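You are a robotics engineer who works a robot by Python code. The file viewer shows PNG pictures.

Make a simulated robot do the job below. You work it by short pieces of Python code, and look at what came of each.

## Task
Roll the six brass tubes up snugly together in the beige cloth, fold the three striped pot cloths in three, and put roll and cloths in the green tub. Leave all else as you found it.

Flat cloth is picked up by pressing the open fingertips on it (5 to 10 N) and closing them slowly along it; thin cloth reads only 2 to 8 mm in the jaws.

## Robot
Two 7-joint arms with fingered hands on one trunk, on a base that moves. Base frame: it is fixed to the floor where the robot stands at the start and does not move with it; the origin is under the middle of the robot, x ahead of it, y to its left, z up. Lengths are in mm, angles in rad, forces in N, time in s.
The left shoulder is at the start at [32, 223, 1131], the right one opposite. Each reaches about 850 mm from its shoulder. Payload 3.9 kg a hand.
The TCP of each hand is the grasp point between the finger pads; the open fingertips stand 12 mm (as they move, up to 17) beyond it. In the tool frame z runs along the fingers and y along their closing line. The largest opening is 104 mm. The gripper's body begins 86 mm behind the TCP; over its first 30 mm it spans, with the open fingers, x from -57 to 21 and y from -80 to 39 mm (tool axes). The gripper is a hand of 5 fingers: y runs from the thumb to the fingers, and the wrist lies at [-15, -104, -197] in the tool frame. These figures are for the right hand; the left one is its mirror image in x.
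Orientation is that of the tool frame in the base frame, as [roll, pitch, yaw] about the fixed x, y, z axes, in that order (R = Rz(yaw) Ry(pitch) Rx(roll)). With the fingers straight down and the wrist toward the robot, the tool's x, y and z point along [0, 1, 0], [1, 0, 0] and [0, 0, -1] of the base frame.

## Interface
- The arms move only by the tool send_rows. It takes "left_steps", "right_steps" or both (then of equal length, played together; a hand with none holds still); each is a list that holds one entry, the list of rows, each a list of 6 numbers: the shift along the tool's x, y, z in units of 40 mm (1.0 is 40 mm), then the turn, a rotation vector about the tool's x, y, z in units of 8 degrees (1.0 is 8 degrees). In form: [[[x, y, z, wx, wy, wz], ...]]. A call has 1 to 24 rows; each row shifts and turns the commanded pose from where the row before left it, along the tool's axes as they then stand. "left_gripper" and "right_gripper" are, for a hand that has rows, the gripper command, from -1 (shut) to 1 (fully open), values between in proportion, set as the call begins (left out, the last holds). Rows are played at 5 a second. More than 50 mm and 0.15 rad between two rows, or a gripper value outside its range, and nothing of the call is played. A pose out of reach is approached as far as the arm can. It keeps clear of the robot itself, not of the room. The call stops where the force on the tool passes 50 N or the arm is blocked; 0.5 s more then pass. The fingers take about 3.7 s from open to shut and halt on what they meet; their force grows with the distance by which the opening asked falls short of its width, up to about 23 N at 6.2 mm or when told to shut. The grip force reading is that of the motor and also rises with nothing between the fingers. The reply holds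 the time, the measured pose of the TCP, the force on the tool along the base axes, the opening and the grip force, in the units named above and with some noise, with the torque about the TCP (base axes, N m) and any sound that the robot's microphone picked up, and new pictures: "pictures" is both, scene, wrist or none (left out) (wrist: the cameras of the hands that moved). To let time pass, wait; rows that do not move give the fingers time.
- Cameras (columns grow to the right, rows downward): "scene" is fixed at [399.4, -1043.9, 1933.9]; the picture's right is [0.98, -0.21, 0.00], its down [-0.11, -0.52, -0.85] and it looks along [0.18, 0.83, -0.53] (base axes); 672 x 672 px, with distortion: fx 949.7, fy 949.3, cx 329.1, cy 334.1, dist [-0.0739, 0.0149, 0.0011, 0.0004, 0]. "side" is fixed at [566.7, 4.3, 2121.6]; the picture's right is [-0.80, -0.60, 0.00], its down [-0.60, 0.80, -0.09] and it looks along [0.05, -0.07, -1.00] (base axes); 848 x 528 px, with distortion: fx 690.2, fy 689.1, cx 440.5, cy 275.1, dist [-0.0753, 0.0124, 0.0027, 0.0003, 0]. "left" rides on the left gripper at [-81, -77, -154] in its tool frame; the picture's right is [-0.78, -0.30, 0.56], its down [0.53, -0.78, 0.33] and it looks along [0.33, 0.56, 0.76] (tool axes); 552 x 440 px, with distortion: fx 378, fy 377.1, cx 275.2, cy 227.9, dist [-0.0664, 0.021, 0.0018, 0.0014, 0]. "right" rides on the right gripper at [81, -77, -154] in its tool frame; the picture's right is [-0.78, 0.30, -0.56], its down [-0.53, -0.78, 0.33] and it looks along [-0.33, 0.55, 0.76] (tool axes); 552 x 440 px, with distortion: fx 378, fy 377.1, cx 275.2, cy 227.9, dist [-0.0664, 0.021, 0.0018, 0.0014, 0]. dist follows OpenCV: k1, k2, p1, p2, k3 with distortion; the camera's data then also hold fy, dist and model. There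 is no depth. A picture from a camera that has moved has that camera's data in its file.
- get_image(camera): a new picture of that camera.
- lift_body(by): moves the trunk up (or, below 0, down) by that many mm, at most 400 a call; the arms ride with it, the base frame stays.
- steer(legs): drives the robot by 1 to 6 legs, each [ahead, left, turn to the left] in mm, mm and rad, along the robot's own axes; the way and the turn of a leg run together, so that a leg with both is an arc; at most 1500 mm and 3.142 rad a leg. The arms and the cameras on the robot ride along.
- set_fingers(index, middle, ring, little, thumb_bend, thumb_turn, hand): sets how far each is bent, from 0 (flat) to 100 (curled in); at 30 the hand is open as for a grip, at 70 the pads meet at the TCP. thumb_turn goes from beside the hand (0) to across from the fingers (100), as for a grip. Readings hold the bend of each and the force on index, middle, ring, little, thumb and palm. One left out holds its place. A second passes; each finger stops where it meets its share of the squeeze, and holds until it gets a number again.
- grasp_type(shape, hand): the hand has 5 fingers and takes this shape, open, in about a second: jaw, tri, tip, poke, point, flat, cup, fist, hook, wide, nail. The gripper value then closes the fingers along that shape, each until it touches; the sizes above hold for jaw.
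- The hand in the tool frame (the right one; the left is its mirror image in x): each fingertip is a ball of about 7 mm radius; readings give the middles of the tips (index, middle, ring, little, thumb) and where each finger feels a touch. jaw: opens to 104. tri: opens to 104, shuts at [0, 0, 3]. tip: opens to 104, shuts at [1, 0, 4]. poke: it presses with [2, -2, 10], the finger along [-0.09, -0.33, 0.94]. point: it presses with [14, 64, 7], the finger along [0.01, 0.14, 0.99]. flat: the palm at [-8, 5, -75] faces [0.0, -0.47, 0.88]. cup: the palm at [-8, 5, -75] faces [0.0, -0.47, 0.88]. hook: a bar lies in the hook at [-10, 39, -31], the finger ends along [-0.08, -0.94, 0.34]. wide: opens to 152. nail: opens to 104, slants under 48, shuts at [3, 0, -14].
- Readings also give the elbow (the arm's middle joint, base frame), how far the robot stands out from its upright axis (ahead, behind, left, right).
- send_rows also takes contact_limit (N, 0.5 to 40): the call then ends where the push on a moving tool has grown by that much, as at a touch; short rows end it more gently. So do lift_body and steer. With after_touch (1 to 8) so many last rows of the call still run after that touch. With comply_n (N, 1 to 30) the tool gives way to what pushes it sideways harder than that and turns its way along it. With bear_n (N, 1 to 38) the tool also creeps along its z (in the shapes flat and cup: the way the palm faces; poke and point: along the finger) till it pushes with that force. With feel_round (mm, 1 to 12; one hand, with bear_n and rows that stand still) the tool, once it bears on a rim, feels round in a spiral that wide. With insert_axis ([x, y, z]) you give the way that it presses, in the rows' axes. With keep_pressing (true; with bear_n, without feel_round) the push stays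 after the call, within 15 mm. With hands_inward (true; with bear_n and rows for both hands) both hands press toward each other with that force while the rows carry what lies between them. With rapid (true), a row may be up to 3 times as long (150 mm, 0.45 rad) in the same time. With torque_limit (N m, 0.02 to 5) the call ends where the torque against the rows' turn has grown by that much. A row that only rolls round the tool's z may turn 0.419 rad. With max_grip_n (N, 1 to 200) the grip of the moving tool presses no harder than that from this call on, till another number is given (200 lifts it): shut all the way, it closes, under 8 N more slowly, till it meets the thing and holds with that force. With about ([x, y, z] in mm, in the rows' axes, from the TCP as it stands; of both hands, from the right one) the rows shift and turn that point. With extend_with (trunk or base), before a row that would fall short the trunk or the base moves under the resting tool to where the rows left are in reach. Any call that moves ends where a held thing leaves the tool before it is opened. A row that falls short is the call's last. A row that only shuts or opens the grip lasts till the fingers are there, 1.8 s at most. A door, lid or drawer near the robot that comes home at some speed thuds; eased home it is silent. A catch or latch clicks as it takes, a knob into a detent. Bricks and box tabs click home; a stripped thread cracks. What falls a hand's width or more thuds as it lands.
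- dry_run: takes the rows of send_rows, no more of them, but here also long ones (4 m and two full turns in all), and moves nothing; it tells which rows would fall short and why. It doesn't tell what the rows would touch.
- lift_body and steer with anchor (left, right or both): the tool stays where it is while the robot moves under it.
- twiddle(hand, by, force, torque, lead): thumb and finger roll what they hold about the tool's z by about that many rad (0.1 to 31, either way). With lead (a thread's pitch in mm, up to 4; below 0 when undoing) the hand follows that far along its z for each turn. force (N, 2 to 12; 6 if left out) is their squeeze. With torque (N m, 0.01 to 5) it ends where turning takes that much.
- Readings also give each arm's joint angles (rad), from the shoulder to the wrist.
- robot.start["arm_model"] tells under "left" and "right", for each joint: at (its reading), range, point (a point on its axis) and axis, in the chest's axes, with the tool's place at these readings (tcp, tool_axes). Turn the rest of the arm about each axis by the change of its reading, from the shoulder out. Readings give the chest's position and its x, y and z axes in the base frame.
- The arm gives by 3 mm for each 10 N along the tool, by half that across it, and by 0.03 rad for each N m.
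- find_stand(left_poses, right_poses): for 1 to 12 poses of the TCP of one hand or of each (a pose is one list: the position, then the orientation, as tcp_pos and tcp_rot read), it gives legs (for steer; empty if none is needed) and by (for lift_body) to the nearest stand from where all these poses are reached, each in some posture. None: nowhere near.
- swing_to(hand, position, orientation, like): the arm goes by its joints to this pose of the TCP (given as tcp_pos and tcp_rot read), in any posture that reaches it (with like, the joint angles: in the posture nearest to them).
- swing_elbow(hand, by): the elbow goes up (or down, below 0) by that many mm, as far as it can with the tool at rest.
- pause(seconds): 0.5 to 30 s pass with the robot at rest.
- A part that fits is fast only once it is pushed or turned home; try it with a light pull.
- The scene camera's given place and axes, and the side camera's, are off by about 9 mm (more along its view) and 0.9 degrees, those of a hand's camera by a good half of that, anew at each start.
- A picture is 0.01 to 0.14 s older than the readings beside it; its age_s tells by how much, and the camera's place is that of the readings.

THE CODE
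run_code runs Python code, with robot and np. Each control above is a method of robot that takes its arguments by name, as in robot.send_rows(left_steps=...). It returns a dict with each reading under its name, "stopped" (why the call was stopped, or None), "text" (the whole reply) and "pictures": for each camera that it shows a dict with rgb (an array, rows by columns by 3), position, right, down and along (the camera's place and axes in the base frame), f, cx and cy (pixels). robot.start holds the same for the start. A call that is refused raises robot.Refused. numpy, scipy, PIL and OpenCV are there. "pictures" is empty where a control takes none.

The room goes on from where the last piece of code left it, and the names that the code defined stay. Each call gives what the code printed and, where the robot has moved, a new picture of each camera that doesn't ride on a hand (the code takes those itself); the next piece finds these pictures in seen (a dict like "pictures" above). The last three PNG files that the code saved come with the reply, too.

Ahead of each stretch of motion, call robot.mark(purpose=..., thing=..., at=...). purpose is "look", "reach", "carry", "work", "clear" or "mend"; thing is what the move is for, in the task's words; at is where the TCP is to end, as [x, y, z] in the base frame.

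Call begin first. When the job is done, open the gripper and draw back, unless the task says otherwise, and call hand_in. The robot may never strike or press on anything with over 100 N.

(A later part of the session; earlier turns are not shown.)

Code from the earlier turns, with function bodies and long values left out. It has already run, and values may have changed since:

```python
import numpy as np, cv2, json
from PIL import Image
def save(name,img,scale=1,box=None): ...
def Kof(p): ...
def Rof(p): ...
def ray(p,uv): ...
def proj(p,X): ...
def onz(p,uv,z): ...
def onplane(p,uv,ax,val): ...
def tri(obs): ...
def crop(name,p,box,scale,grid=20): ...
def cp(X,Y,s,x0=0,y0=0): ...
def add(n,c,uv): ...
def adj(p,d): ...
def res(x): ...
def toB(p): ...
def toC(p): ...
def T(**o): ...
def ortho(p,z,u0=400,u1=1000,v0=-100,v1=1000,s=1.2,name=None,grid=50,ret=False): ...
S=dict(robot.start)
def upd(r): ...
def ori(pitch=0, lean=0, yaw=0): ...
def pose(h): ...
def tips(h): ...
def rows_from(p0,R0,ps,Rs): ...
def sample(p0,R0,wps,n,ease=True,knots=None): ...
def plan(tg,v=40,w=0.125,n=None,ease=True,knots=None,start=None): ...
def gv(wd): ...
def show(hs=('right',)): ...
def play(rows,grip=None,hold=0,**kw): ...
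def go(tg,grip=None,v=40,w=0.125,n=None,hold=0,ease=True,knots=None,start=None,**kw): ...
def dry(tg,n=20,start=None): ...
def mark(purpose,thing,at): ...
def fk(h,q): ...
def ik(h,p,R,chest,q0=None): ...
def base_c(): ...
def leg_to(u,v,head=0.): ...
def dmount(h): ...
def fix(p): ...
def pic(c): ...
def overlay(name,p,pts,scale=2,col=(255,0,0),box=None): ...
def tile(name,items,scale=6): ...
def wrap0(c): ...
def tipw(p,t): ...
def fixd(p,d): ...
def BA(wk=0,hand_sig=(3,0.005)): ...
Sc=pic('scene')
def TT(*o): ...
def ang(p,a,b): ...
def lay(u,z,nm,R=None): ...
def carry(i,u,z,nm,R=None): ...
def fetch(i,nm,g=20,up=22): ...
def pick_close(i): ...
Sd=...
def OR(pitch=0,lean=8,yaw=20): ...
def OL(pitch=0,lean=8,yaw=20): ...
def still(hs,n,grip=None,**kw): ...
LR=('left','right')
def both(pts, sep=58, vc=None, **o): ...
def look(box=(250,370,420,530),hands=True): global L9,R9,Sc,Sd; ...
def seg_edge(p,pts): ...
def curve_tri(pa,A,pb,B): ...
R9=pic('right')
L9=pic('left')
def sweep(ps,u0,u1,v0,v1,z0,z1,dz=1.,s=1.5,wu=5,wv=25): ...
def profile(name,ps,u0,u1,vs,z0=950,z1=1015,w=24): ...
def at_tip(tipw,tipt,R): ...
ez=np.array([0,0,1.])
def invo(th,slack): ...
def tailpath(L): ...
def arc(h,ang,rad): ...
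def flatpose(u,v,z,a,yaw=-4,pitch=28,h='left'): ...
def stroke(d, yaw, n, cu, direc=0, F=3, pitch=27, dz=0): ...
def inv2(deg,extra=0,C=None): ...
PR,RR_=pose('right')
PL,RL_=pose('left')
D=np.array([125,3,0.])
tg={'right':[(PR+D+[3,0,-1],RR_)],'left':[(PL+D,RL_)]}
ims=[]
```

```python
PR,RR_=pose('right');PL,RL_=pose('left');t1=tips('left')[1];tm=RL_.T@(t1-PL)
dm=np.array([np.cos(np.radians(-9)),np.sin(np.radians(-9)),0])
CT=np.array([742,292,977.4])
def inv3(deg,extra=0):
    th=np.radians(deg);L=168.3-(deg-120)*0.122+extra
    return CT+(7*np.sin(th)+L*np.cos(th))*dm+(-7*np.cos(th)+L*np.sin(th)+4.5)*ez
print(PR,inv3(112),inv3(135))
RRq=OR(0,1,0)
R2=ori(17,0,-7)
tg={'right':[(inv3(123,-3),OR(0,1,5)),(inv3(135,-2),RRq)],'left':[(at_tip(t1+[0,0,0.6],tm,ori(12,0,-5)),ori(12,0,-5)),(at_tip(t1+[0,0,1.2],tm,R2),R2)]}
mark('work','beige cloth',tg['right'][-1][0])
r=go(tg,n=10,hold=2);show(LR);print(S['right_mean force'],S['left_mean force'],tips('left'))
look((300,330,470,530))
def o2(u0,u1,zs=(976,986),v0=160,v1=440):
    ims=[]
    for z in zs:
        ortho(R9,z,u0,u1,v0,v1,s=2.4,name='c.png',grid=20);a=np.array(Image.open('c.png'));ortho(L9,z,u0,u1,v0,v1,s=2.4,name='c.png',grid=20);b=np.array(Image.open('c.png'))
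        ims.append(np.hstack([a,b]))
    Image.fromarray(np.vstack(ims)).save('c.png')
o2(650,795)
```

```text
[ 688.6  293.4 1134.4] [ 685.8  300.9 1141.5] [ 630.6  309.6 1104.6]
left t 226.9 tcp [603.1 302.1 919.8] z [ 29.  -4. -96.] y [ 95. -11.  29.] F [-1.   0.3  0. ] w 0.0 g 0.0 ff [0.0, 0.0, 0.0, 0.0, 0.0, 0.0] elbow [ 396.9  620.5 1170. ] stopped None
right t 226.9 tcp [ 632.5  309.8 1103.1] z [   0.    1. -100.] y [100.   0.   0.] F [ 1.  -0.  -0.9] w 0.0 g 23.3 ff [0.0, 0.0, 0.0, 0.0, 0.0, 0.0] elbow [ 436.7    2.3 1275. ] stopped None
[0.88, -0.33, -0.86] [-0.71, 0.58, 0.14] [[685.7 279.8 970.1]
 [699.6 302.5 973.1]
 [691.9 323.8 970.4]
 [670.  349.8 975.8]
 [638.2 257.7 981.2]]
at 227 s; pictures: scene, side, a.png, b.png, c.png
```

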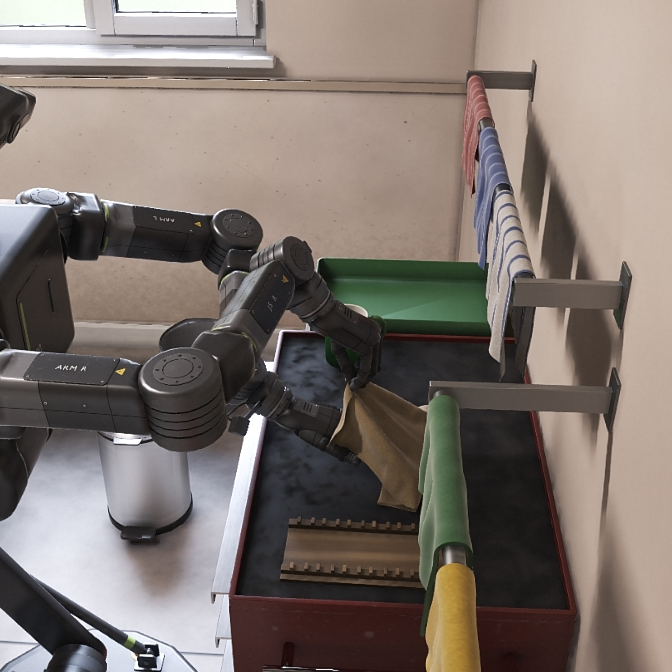

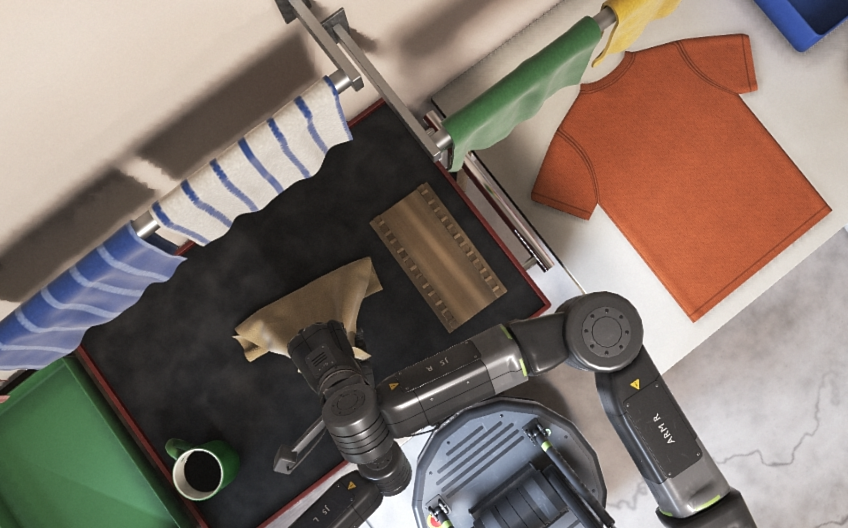

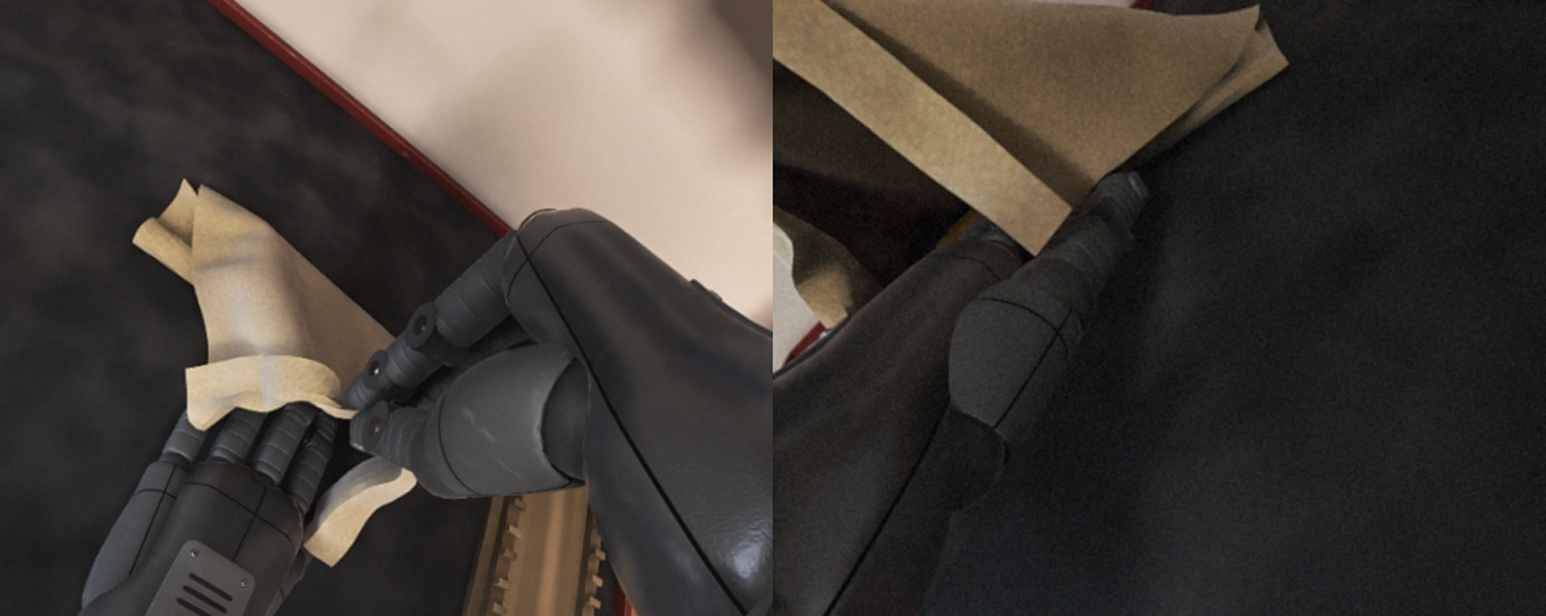

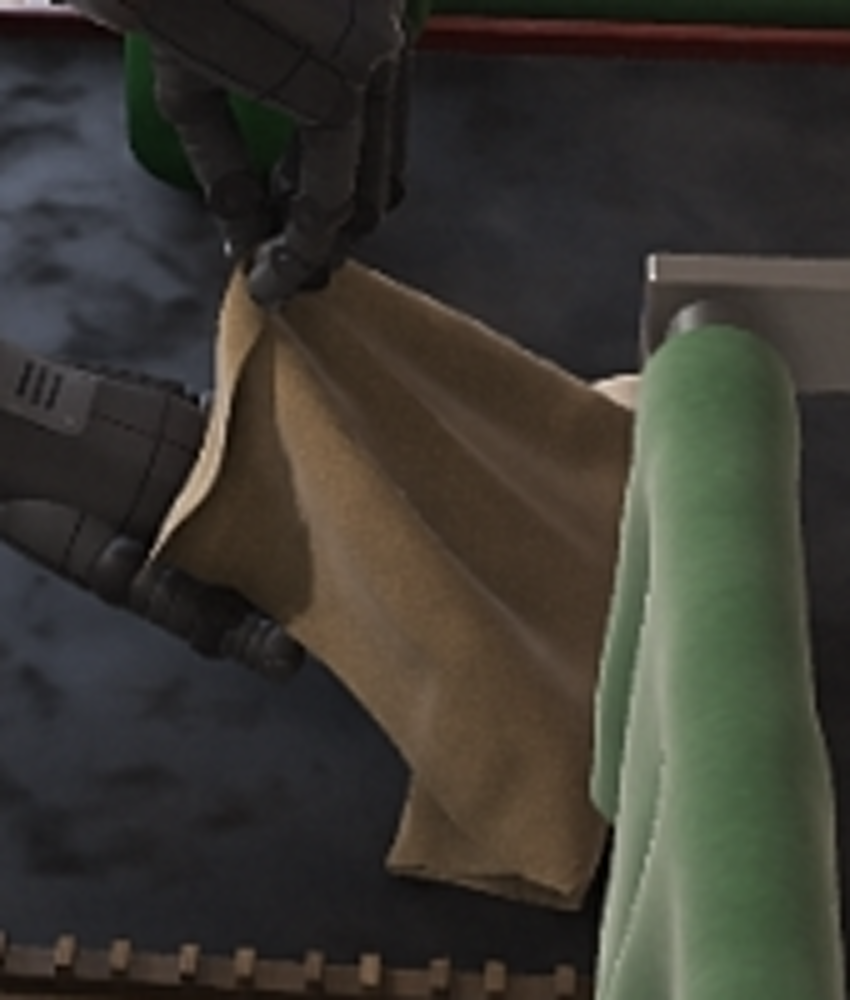

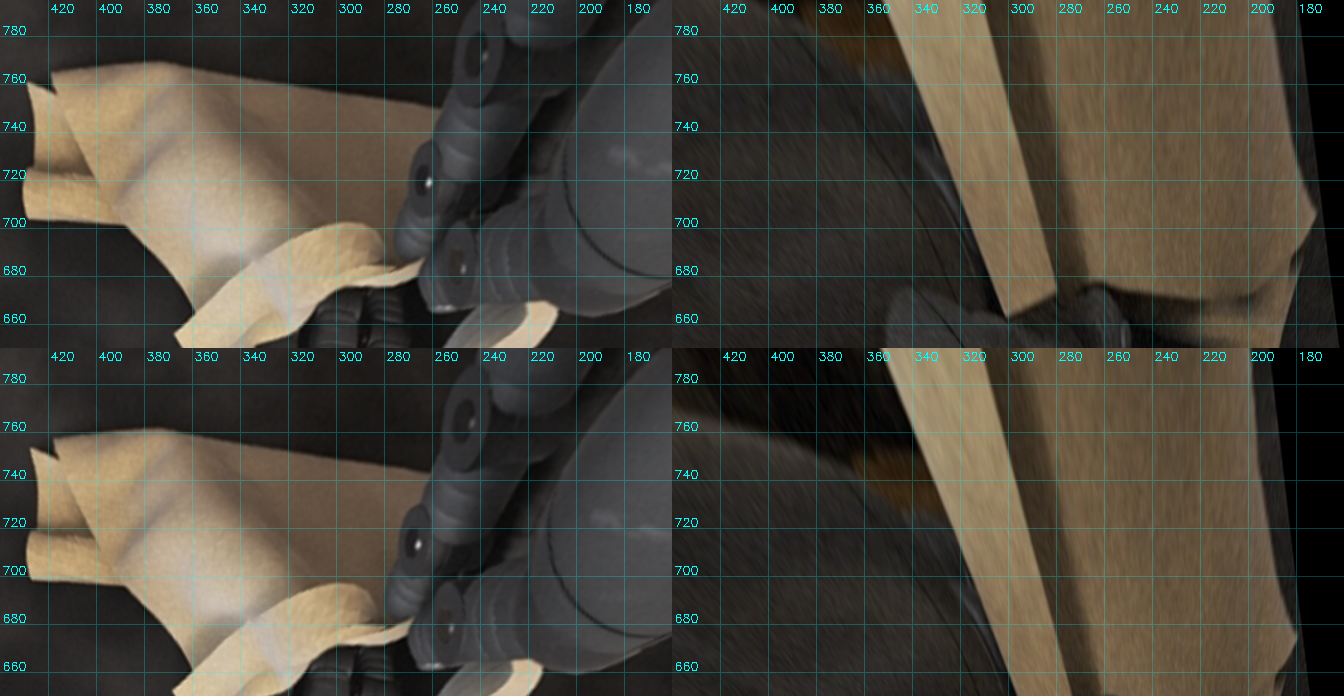

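```python
PL,RL_=pose('left');t1=tips('left')[1]
R2=ori(14,0,-7);t0=PL+RL_@tm
mark('clear','beige cloth',at_tip([565,318,976],tm,R2))
tg={'right':[(inv3(136,-10),RRq),(inv3(138,-10),RRq),(inv3(142,-10),RRq),(inv3(149,-10),RRq)],
    'left':[(at_tip(t0+[0,0,3],tm,RL_),RL_),(at_tip(t0+[-8,1,11],tm,RL_),RL_),(at_tip(t0+[-60,9,11],tm,R2),R2),(at_tip([565,318,976],tm,R2),R2)]}
print(tg['right'][-1][0]);dry(tg,n=14)
```

```text
[ 614.5  312.2 1067.6]
every row is in reach
left fingertips at the last pose, as now bent (base frame): [[610.0, 137.0, 979.0], [629.0, 154.0, 977.0], [628.0, 177.0, 979.0], [614.0, 208.0, 986.0], [558.0, 128.0, 992.0]]
right fingertips at the last pose, as now bent (base frame): [[681.0, 140.0, 1064.0], [675.0, 123.0, 1064.0], [669.0, 108.0, 1067.0], [666.0, 92.0, 1079.0], [670.0, 136.0, 1064.0]]
at 227 s; pictures: scene, side
```

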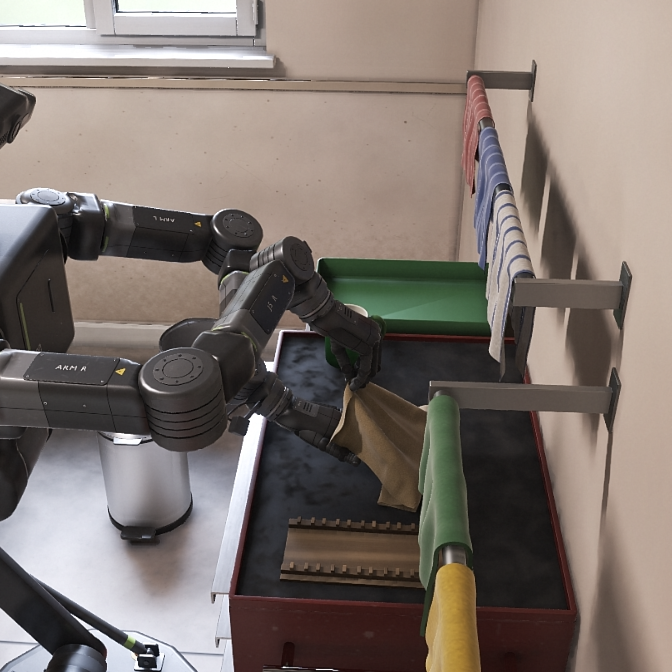

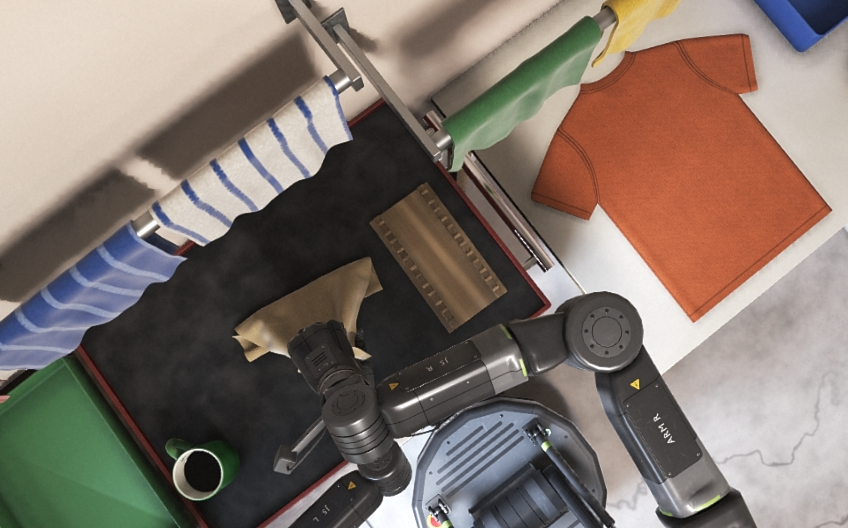

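```python
r=go(tg,n=14,knots=[0,.14,.3,.62,1],ease=False,hold=1);show(LR);print(tips('left'))
look((280,350,450,530))
ortho(Sd,975,540,800,130,480,s=2.6,name='c.png',grid=25)
```

```text
left t 231.8 tcp [465.1 319.3 932.7] z [ 24.  -3. -97.] y [ 96. -12.  24.] F [0.1 0.1 0.5] w 0.0 g 0.0 ff [0.0, 0.1, 0.0, 0.1, 0.0, 0.0] elbow [ 383.9  640.8 1159. ] stopped None
right t 231.8 tcp [ 614.   312.3 1067.6] z [   0.    1. -100.] y [100.  -0.   0.] F [0.5 0.  0. ] w 0.0 g 23.2 ff [0.0, 0.1, 0.0, 0.1, 0.0, 0.0] elbow [ 437.5   -0.6 1258. ] stopped None
[[550.2 296.3 978.4]
 [563.9 319.4 977.2]
 [556.5 340.3 978.8]
 [534.9 366.2 985.7]
 [503.2 274.2 991.7]]
at 232 s; pictures: scene, side, a.png, b.png, c.png
```

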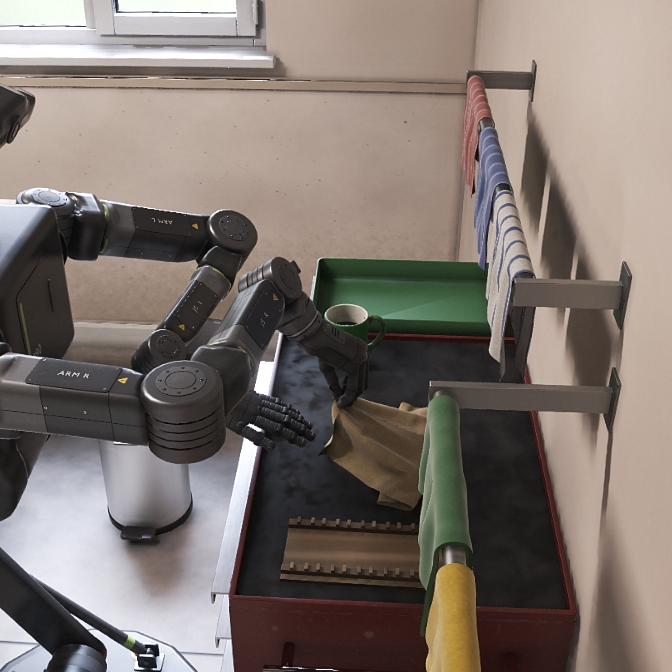

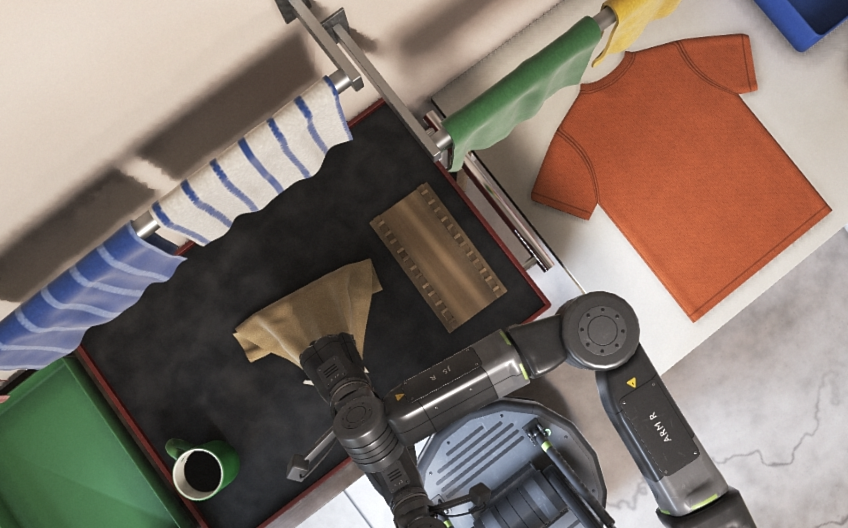

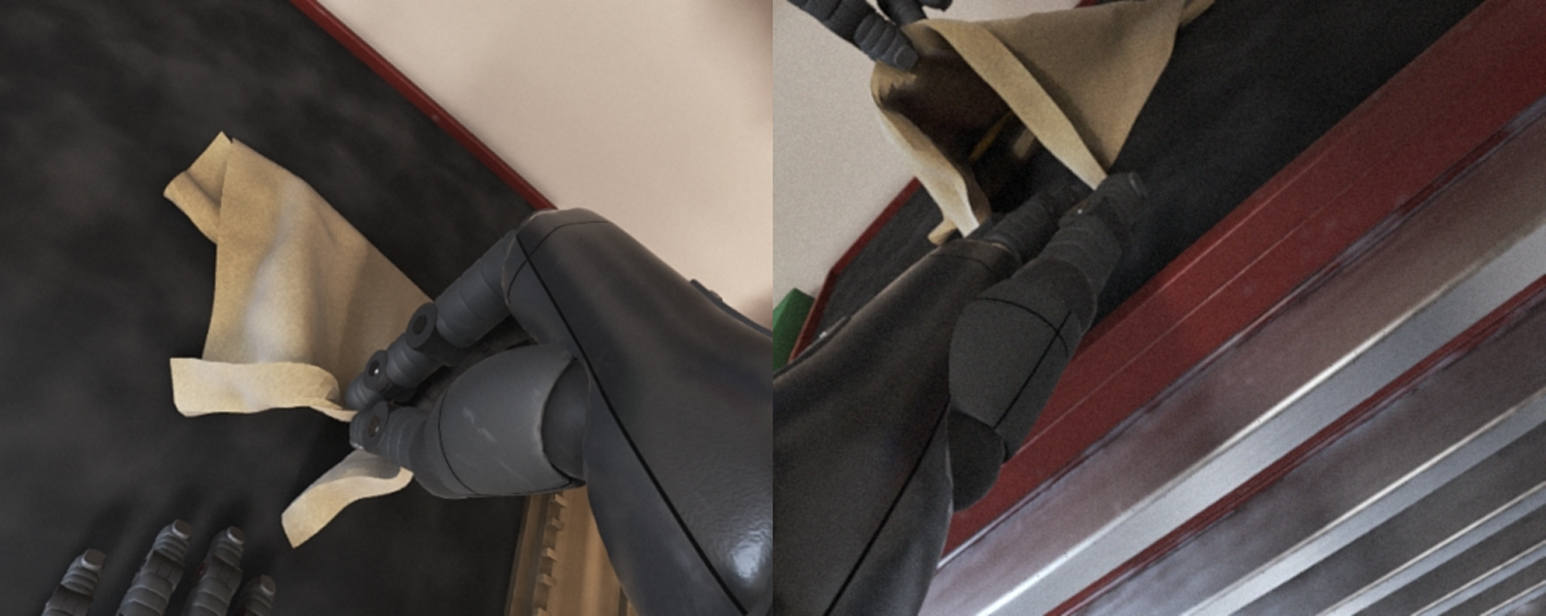

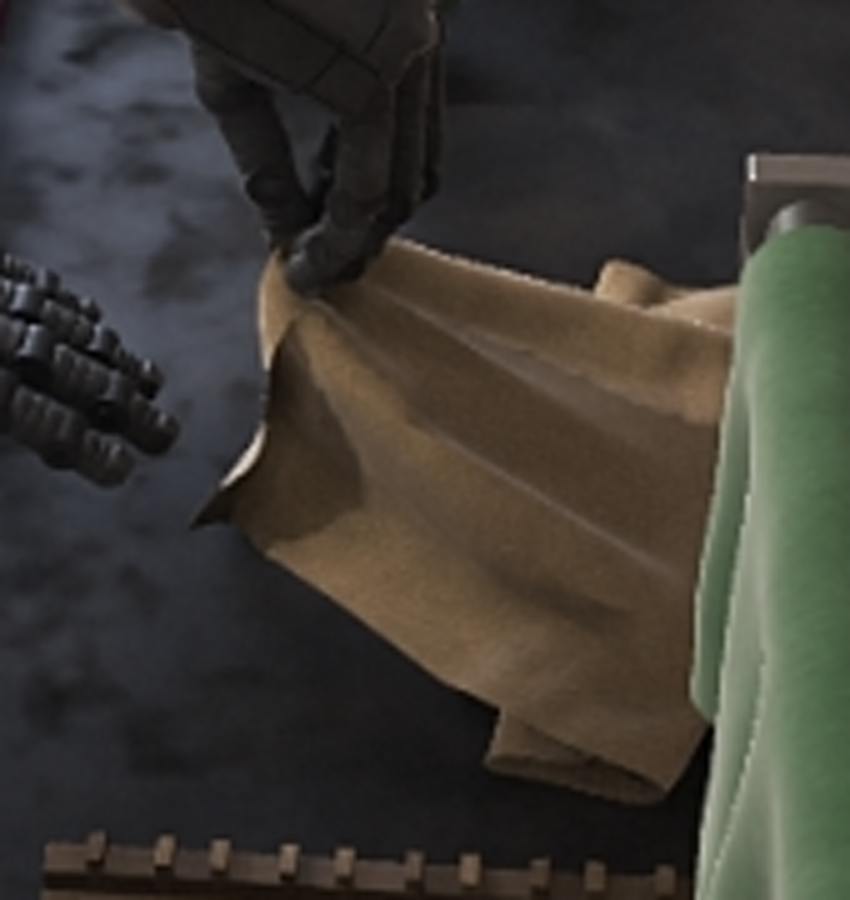

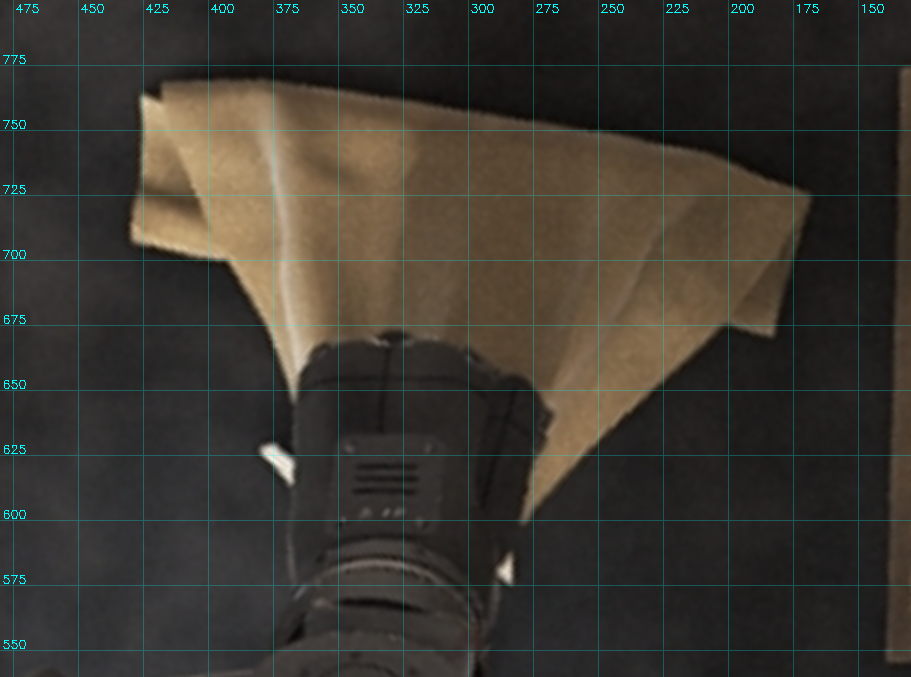

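```python
R2=ori(12,0,-7);R3=ori(12,0,-12)
PR=pose('right')[0]
tg={'left':[(at_tip([578,336,971],tm,R2),R2),(at_tip([607,335,970],tm,R2),R2),(at_tip([625,295,970],tm,R3),R3),(at_tip([622,237,970],tm,R3),R3)],
    'right':[(PR,RRq),(PR+[0,-1,0],RRq),(PR+[-3,-14,-8],RRq),(PR+[-9,-22,-23],RRq)]}
mark('work','beige cloth',tg['left'][-1][0])
dry(tg,n=12)
r=go(tg,n=12,knots=[0,.2,.4,.68,1],ease=False,hold=1);show(LR);print(tips('left'))
look((280,350,450,530))
ortho(Sd,965,540,800,130,480,s=2.6,name='c.png',grid=25)
```

```text
every row is in reach
left fingertips at the last pose, as now bent (base frame): [[642.0, 44.0, 975.0], [662.0, 60.0, 973.0], [663.0, 83.0, 975.0], [652.0, 114.0, 982.0], [590.0, 40.0, 989.0]]
right fingertips at the last pose, as now bent (base frame): [[666.0, 121.0, 1041.0], [660.0, 105.0, 1041.0], [654.0, 89.0, 1044.0], [652.0, 73.0, 1056.0], [656.0, 118.0, 1041.0]]
left t 235.0 tcp [521.7 246.  931.1] z [ 20.  -5. -98.] y [ 96. -20.  21.] F [0.2 0.3 0.6] w 0.0 g 0.1 ff [0.1, 0.1, 0.0, 0.0, 0.0, 0.0] elbow [ 411.  585. 1170.] stopped None
right t 235.0 tcp [ 605.5  289.8 1044.8] z [  -0.    2. -100.] y [100.   0.  -0.] F [0.3 0.2 0.1] w 0.0 g 22.4 ff [0.0, 0.0, 0.1, 0.1, 0.0, 0.1] elbow [ 431.9  -25.1 1244. ] stopped None
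[[605.9 215.6 974. ]
 [621.6 237.3 972.2]
 [616.2 258.8 974.1]
 [597.2 286.5 981.6]
 [557.7 197.6 989. ]]
at 235 s; pictures: scene, side, a.png, b.png, c.png
```

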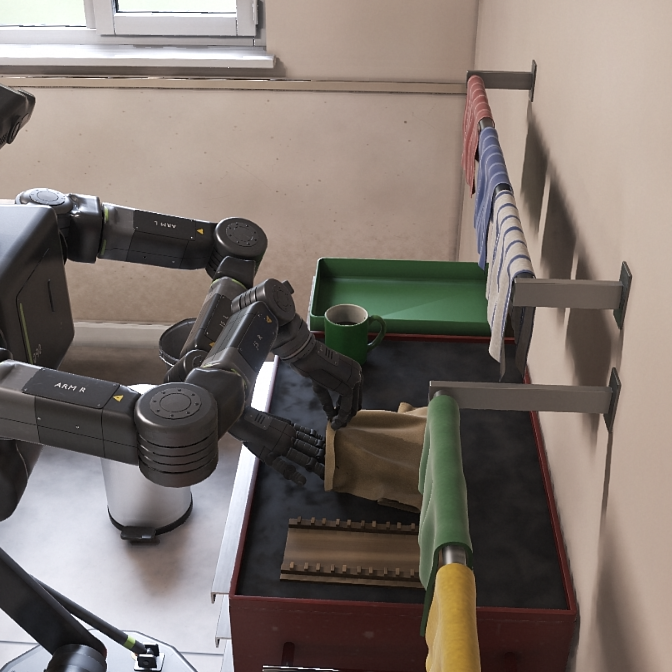

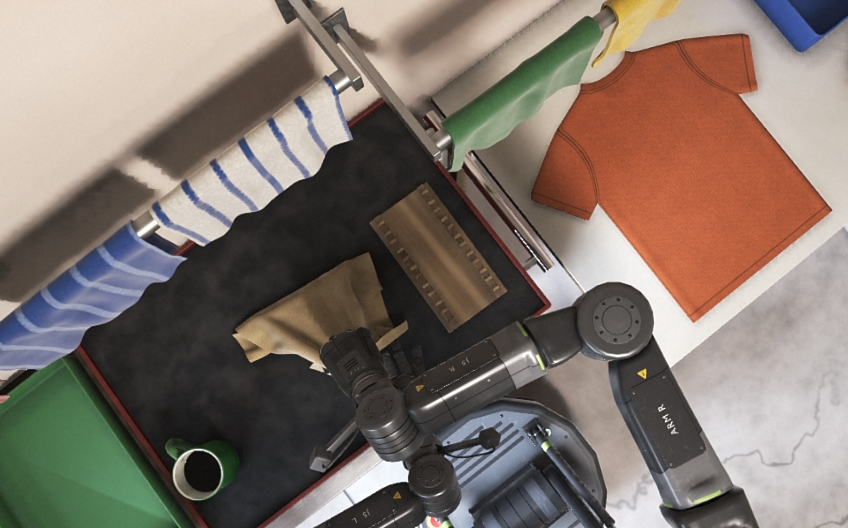

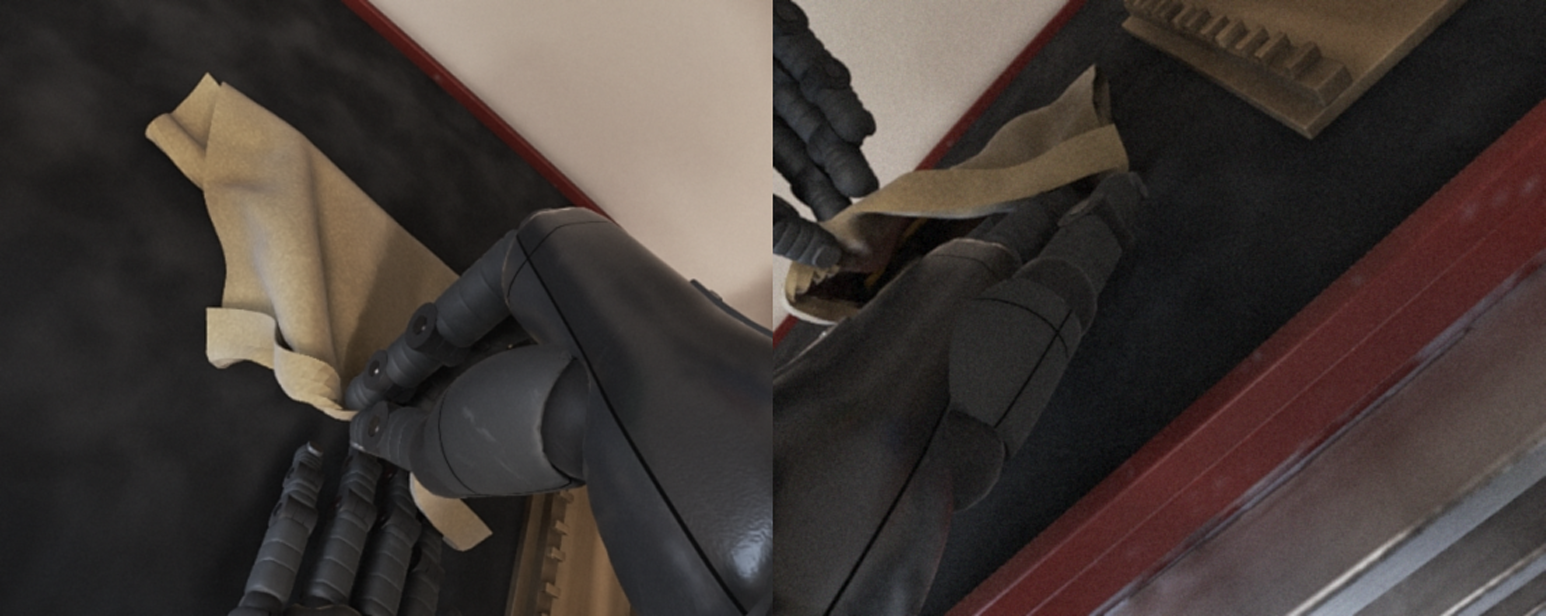

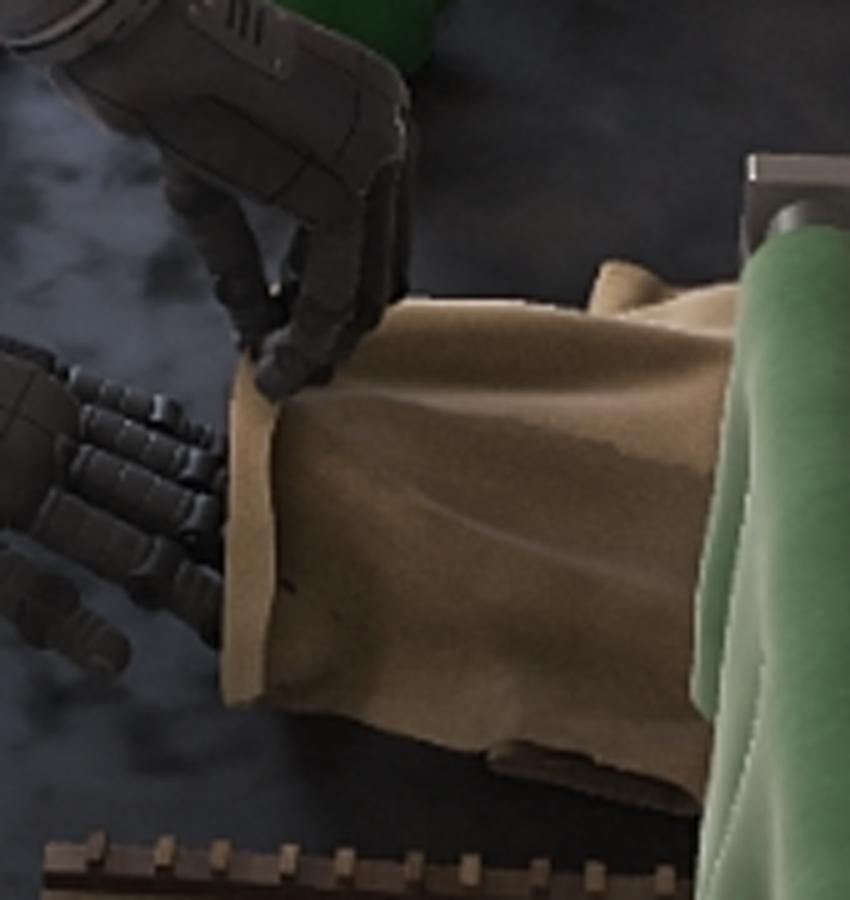

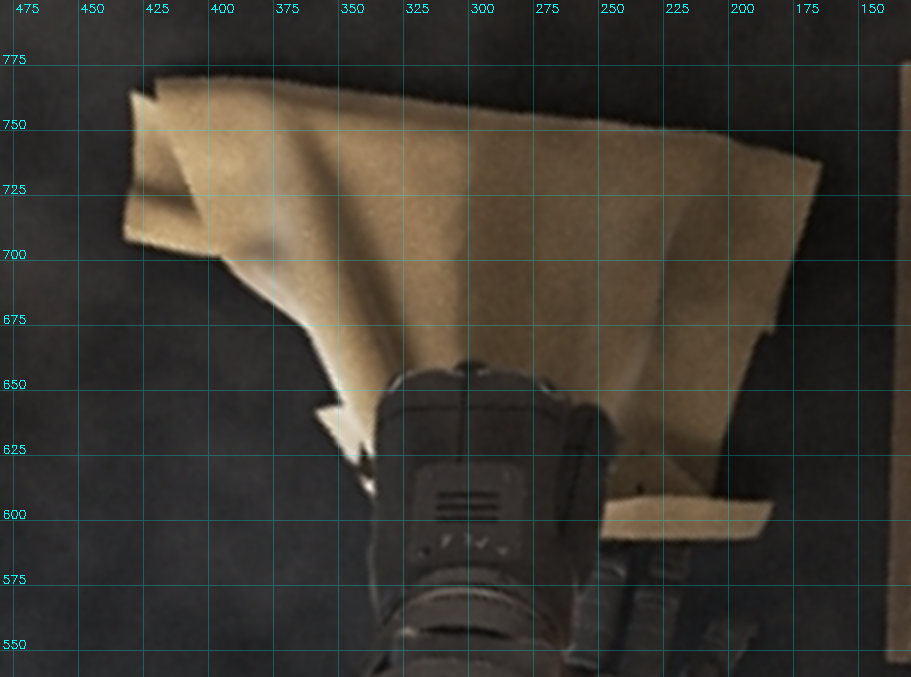

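```python
R2=ori(12,0,-10);R3=ori(12,0,-4)
PR=pose('right')[0]
tg={'left':[(at_tip([640,262,970],tm,R2),R2),(at_tip([655,305,970],tm,R2),R2),(at_tip([652,350,970],tm,R3),R3),(at_tip([645,385,970],tm,R3),R3)],
    'right':[(PR+[0,2,-2],RRq),(PR+[-1,6,-4],RRq),(PR+[-3,12,-8],RRq),(PR+[-6,17,-14],RRq)]}
mark('work','beige cloth',tg['left'][-1][0])
r=go(tg,n=10,knots=[0,.2,.47,.75,1],ease=False,hold=1);show(LR);print(tips('left'))
look((280,350,450,530))
ortho(Sd,965,540,800,130,480,s=2.6,name='c.png',grid=25)
```

```text
left t 237.8 tcp [544.6 381.7 930.6] z [ 21.  -1. -98.] y [98. -8. 21.] F [ 0.2 -0.   0.5] w 0.0 g 0.0 ff [0.1, 0.0, 0.0, 0.0, 0.0, 0.0] elbow [ 360.1  692.3 1193. ] stopped None
right t 237.8 tcp [ 599.4  307.5 1030.4] z [  -0.    2. -100.] y [100.   0.  -0.] F [0.3 0.1 0. ] w 0.0 g 23.4 ff [0.0, 0.1, 0.0, 0.0, 0.0, 0.0] elbow [ 434.8   -9.7 1236. ] stopped None
[[632.  362.2 973.5]
 [644.7 385.7 972.1]
 [636.5 406.3 974.1]
 [614.  431.3 981.8]
 [586.4 337.9 988.1]]
at 238 s; pictures: scene, side, a.png, b.png, c.png
```

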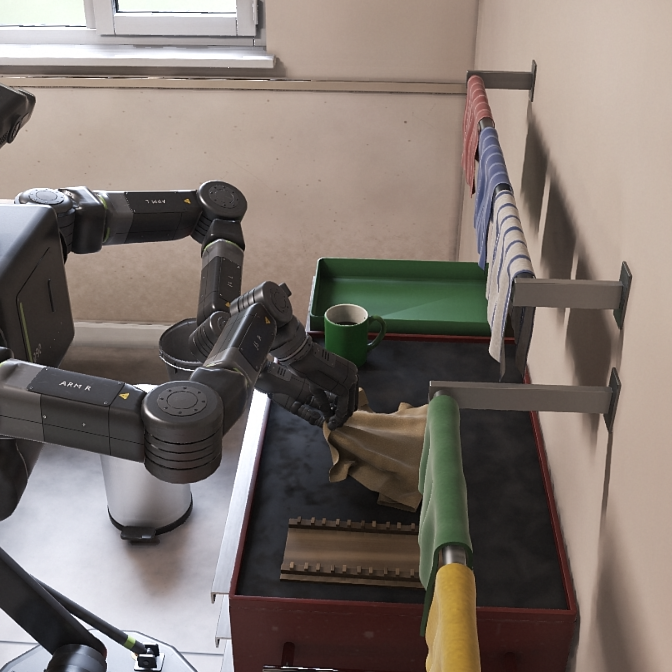

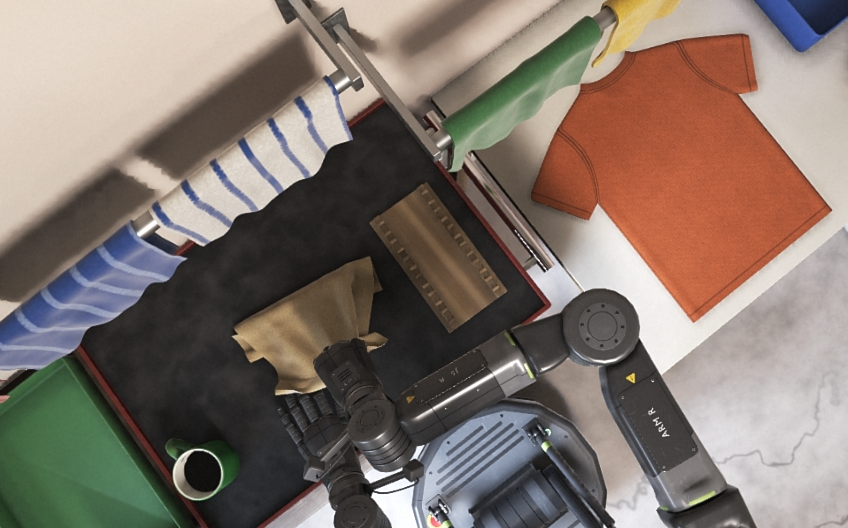

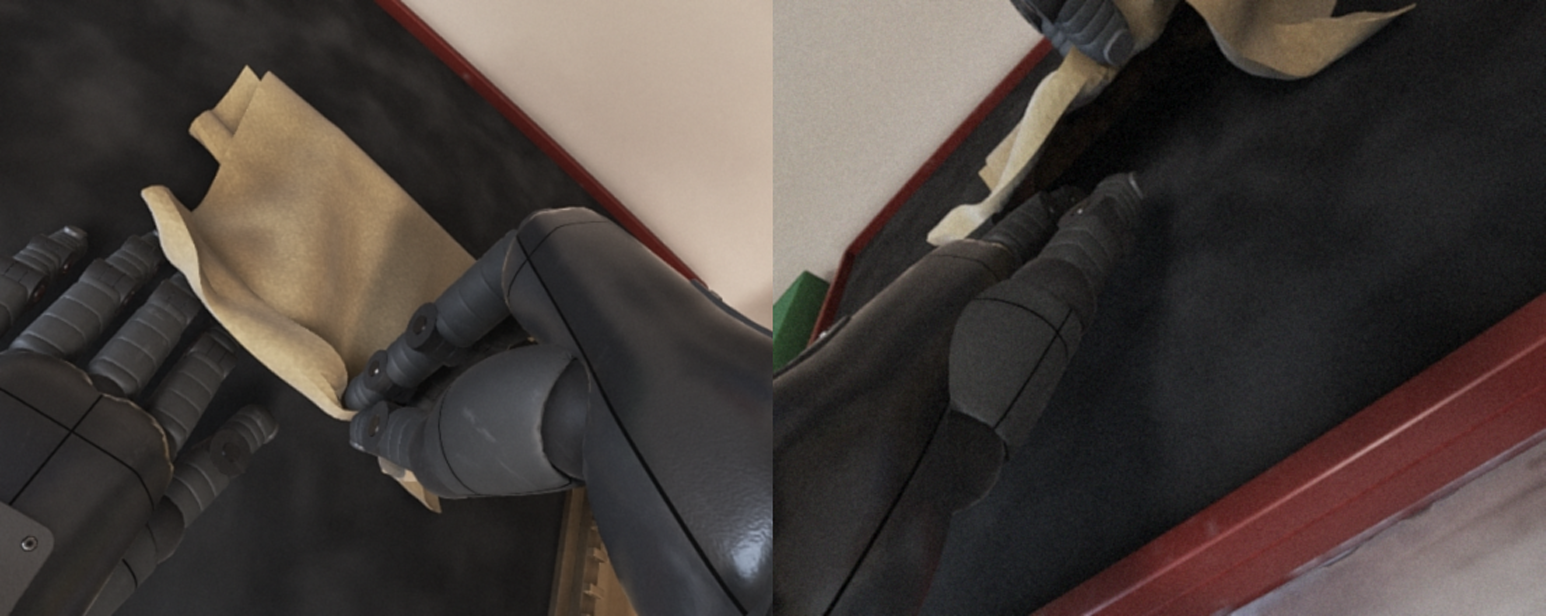

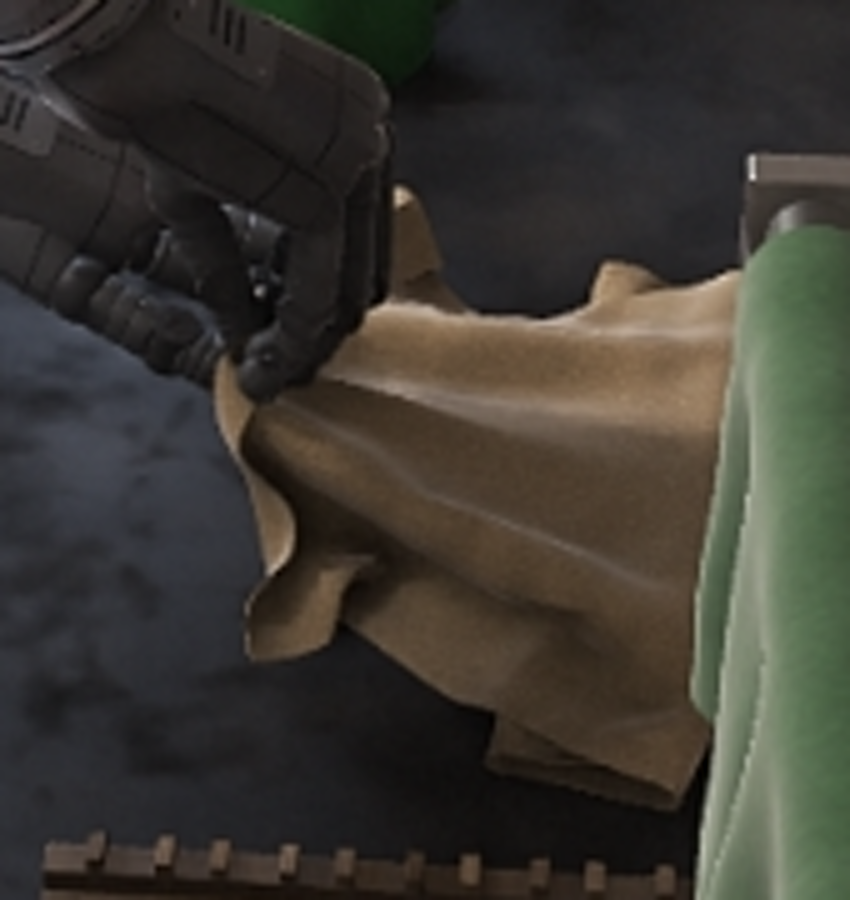

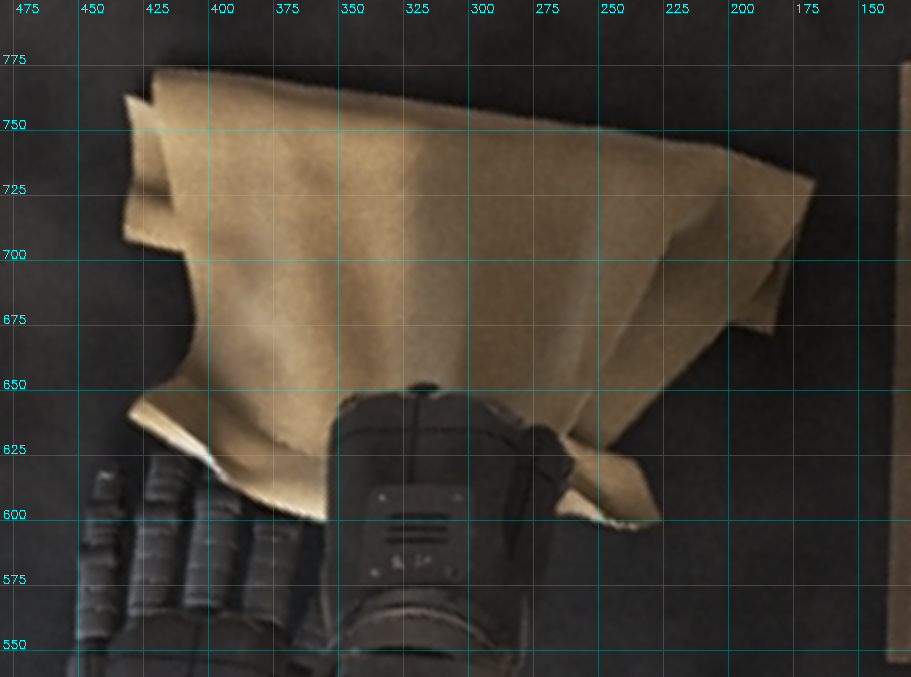

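```python
R3=ori(10,0,-6)
tg={'left':[(at_tip([610,400,971],tm,R3),R3),(at_tip([580,415,974],tm,R3),R3),(at_tip([570,425,1000],tm,R3),R3)],
    'right':[([596,306,1020],RRq),([592,305,1000],RRq),([588,304,981],RRq)]}
mark('work','beige cloth',[588,304,981])
dry(tg,n=8)
r=go(tg,n=8,knots=[0,.33,.66,1],ease=False,hold=1);show(LR)
look((280,350,450,530))
ortho(Sd,965,540,800,130,480,s=2.6,name='c.png',grid=25)
```

```text
every row is in reach
left fingertips at the last pose, as now bent (base frame): [[644.0, 237.0, 1005.0], [663.0, 255.0, 1003.0], [661.0, 278.0, 1005.0], [648.0, 308.0, 1013.0], [594.0, 227.0, 1021.0]]
right fingertips at the last pose, as now bent (base frame): [[653.0, 139.0, 978.0], [648.0, 123.0, 977.0], [641.0, 107.0, 981.0], [639.0, 91.0, 993.0], [643.0, 136.0, 978.0]]
left t 240.6 tcp [468.1 423.3 964.4] z [ 17.  -2. -98.] y [ 98. -10.  18.] F [0.1 0.  0.4] w 0.0 g 0.1 ff [0.0, 0.0, 0.1, 0.0, 0.0, 0.0] elbow [ 312.   745.2 1212. ] stopped None
right t 240.6 tcp [588.6 303.  981.6] z [  -0.    1. -100.] y [100.   0.  -0.] F [0.2 0.3 0. ] w 0.0 g 23.1 ff [0.0, 0.0, 0.1, 0.0, 0.1, 0.0] elbow [ 431.5  -12.7 1214. ] stopped None
at 241 s; pictures: scene, side, a.png, b.png, c.png
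```

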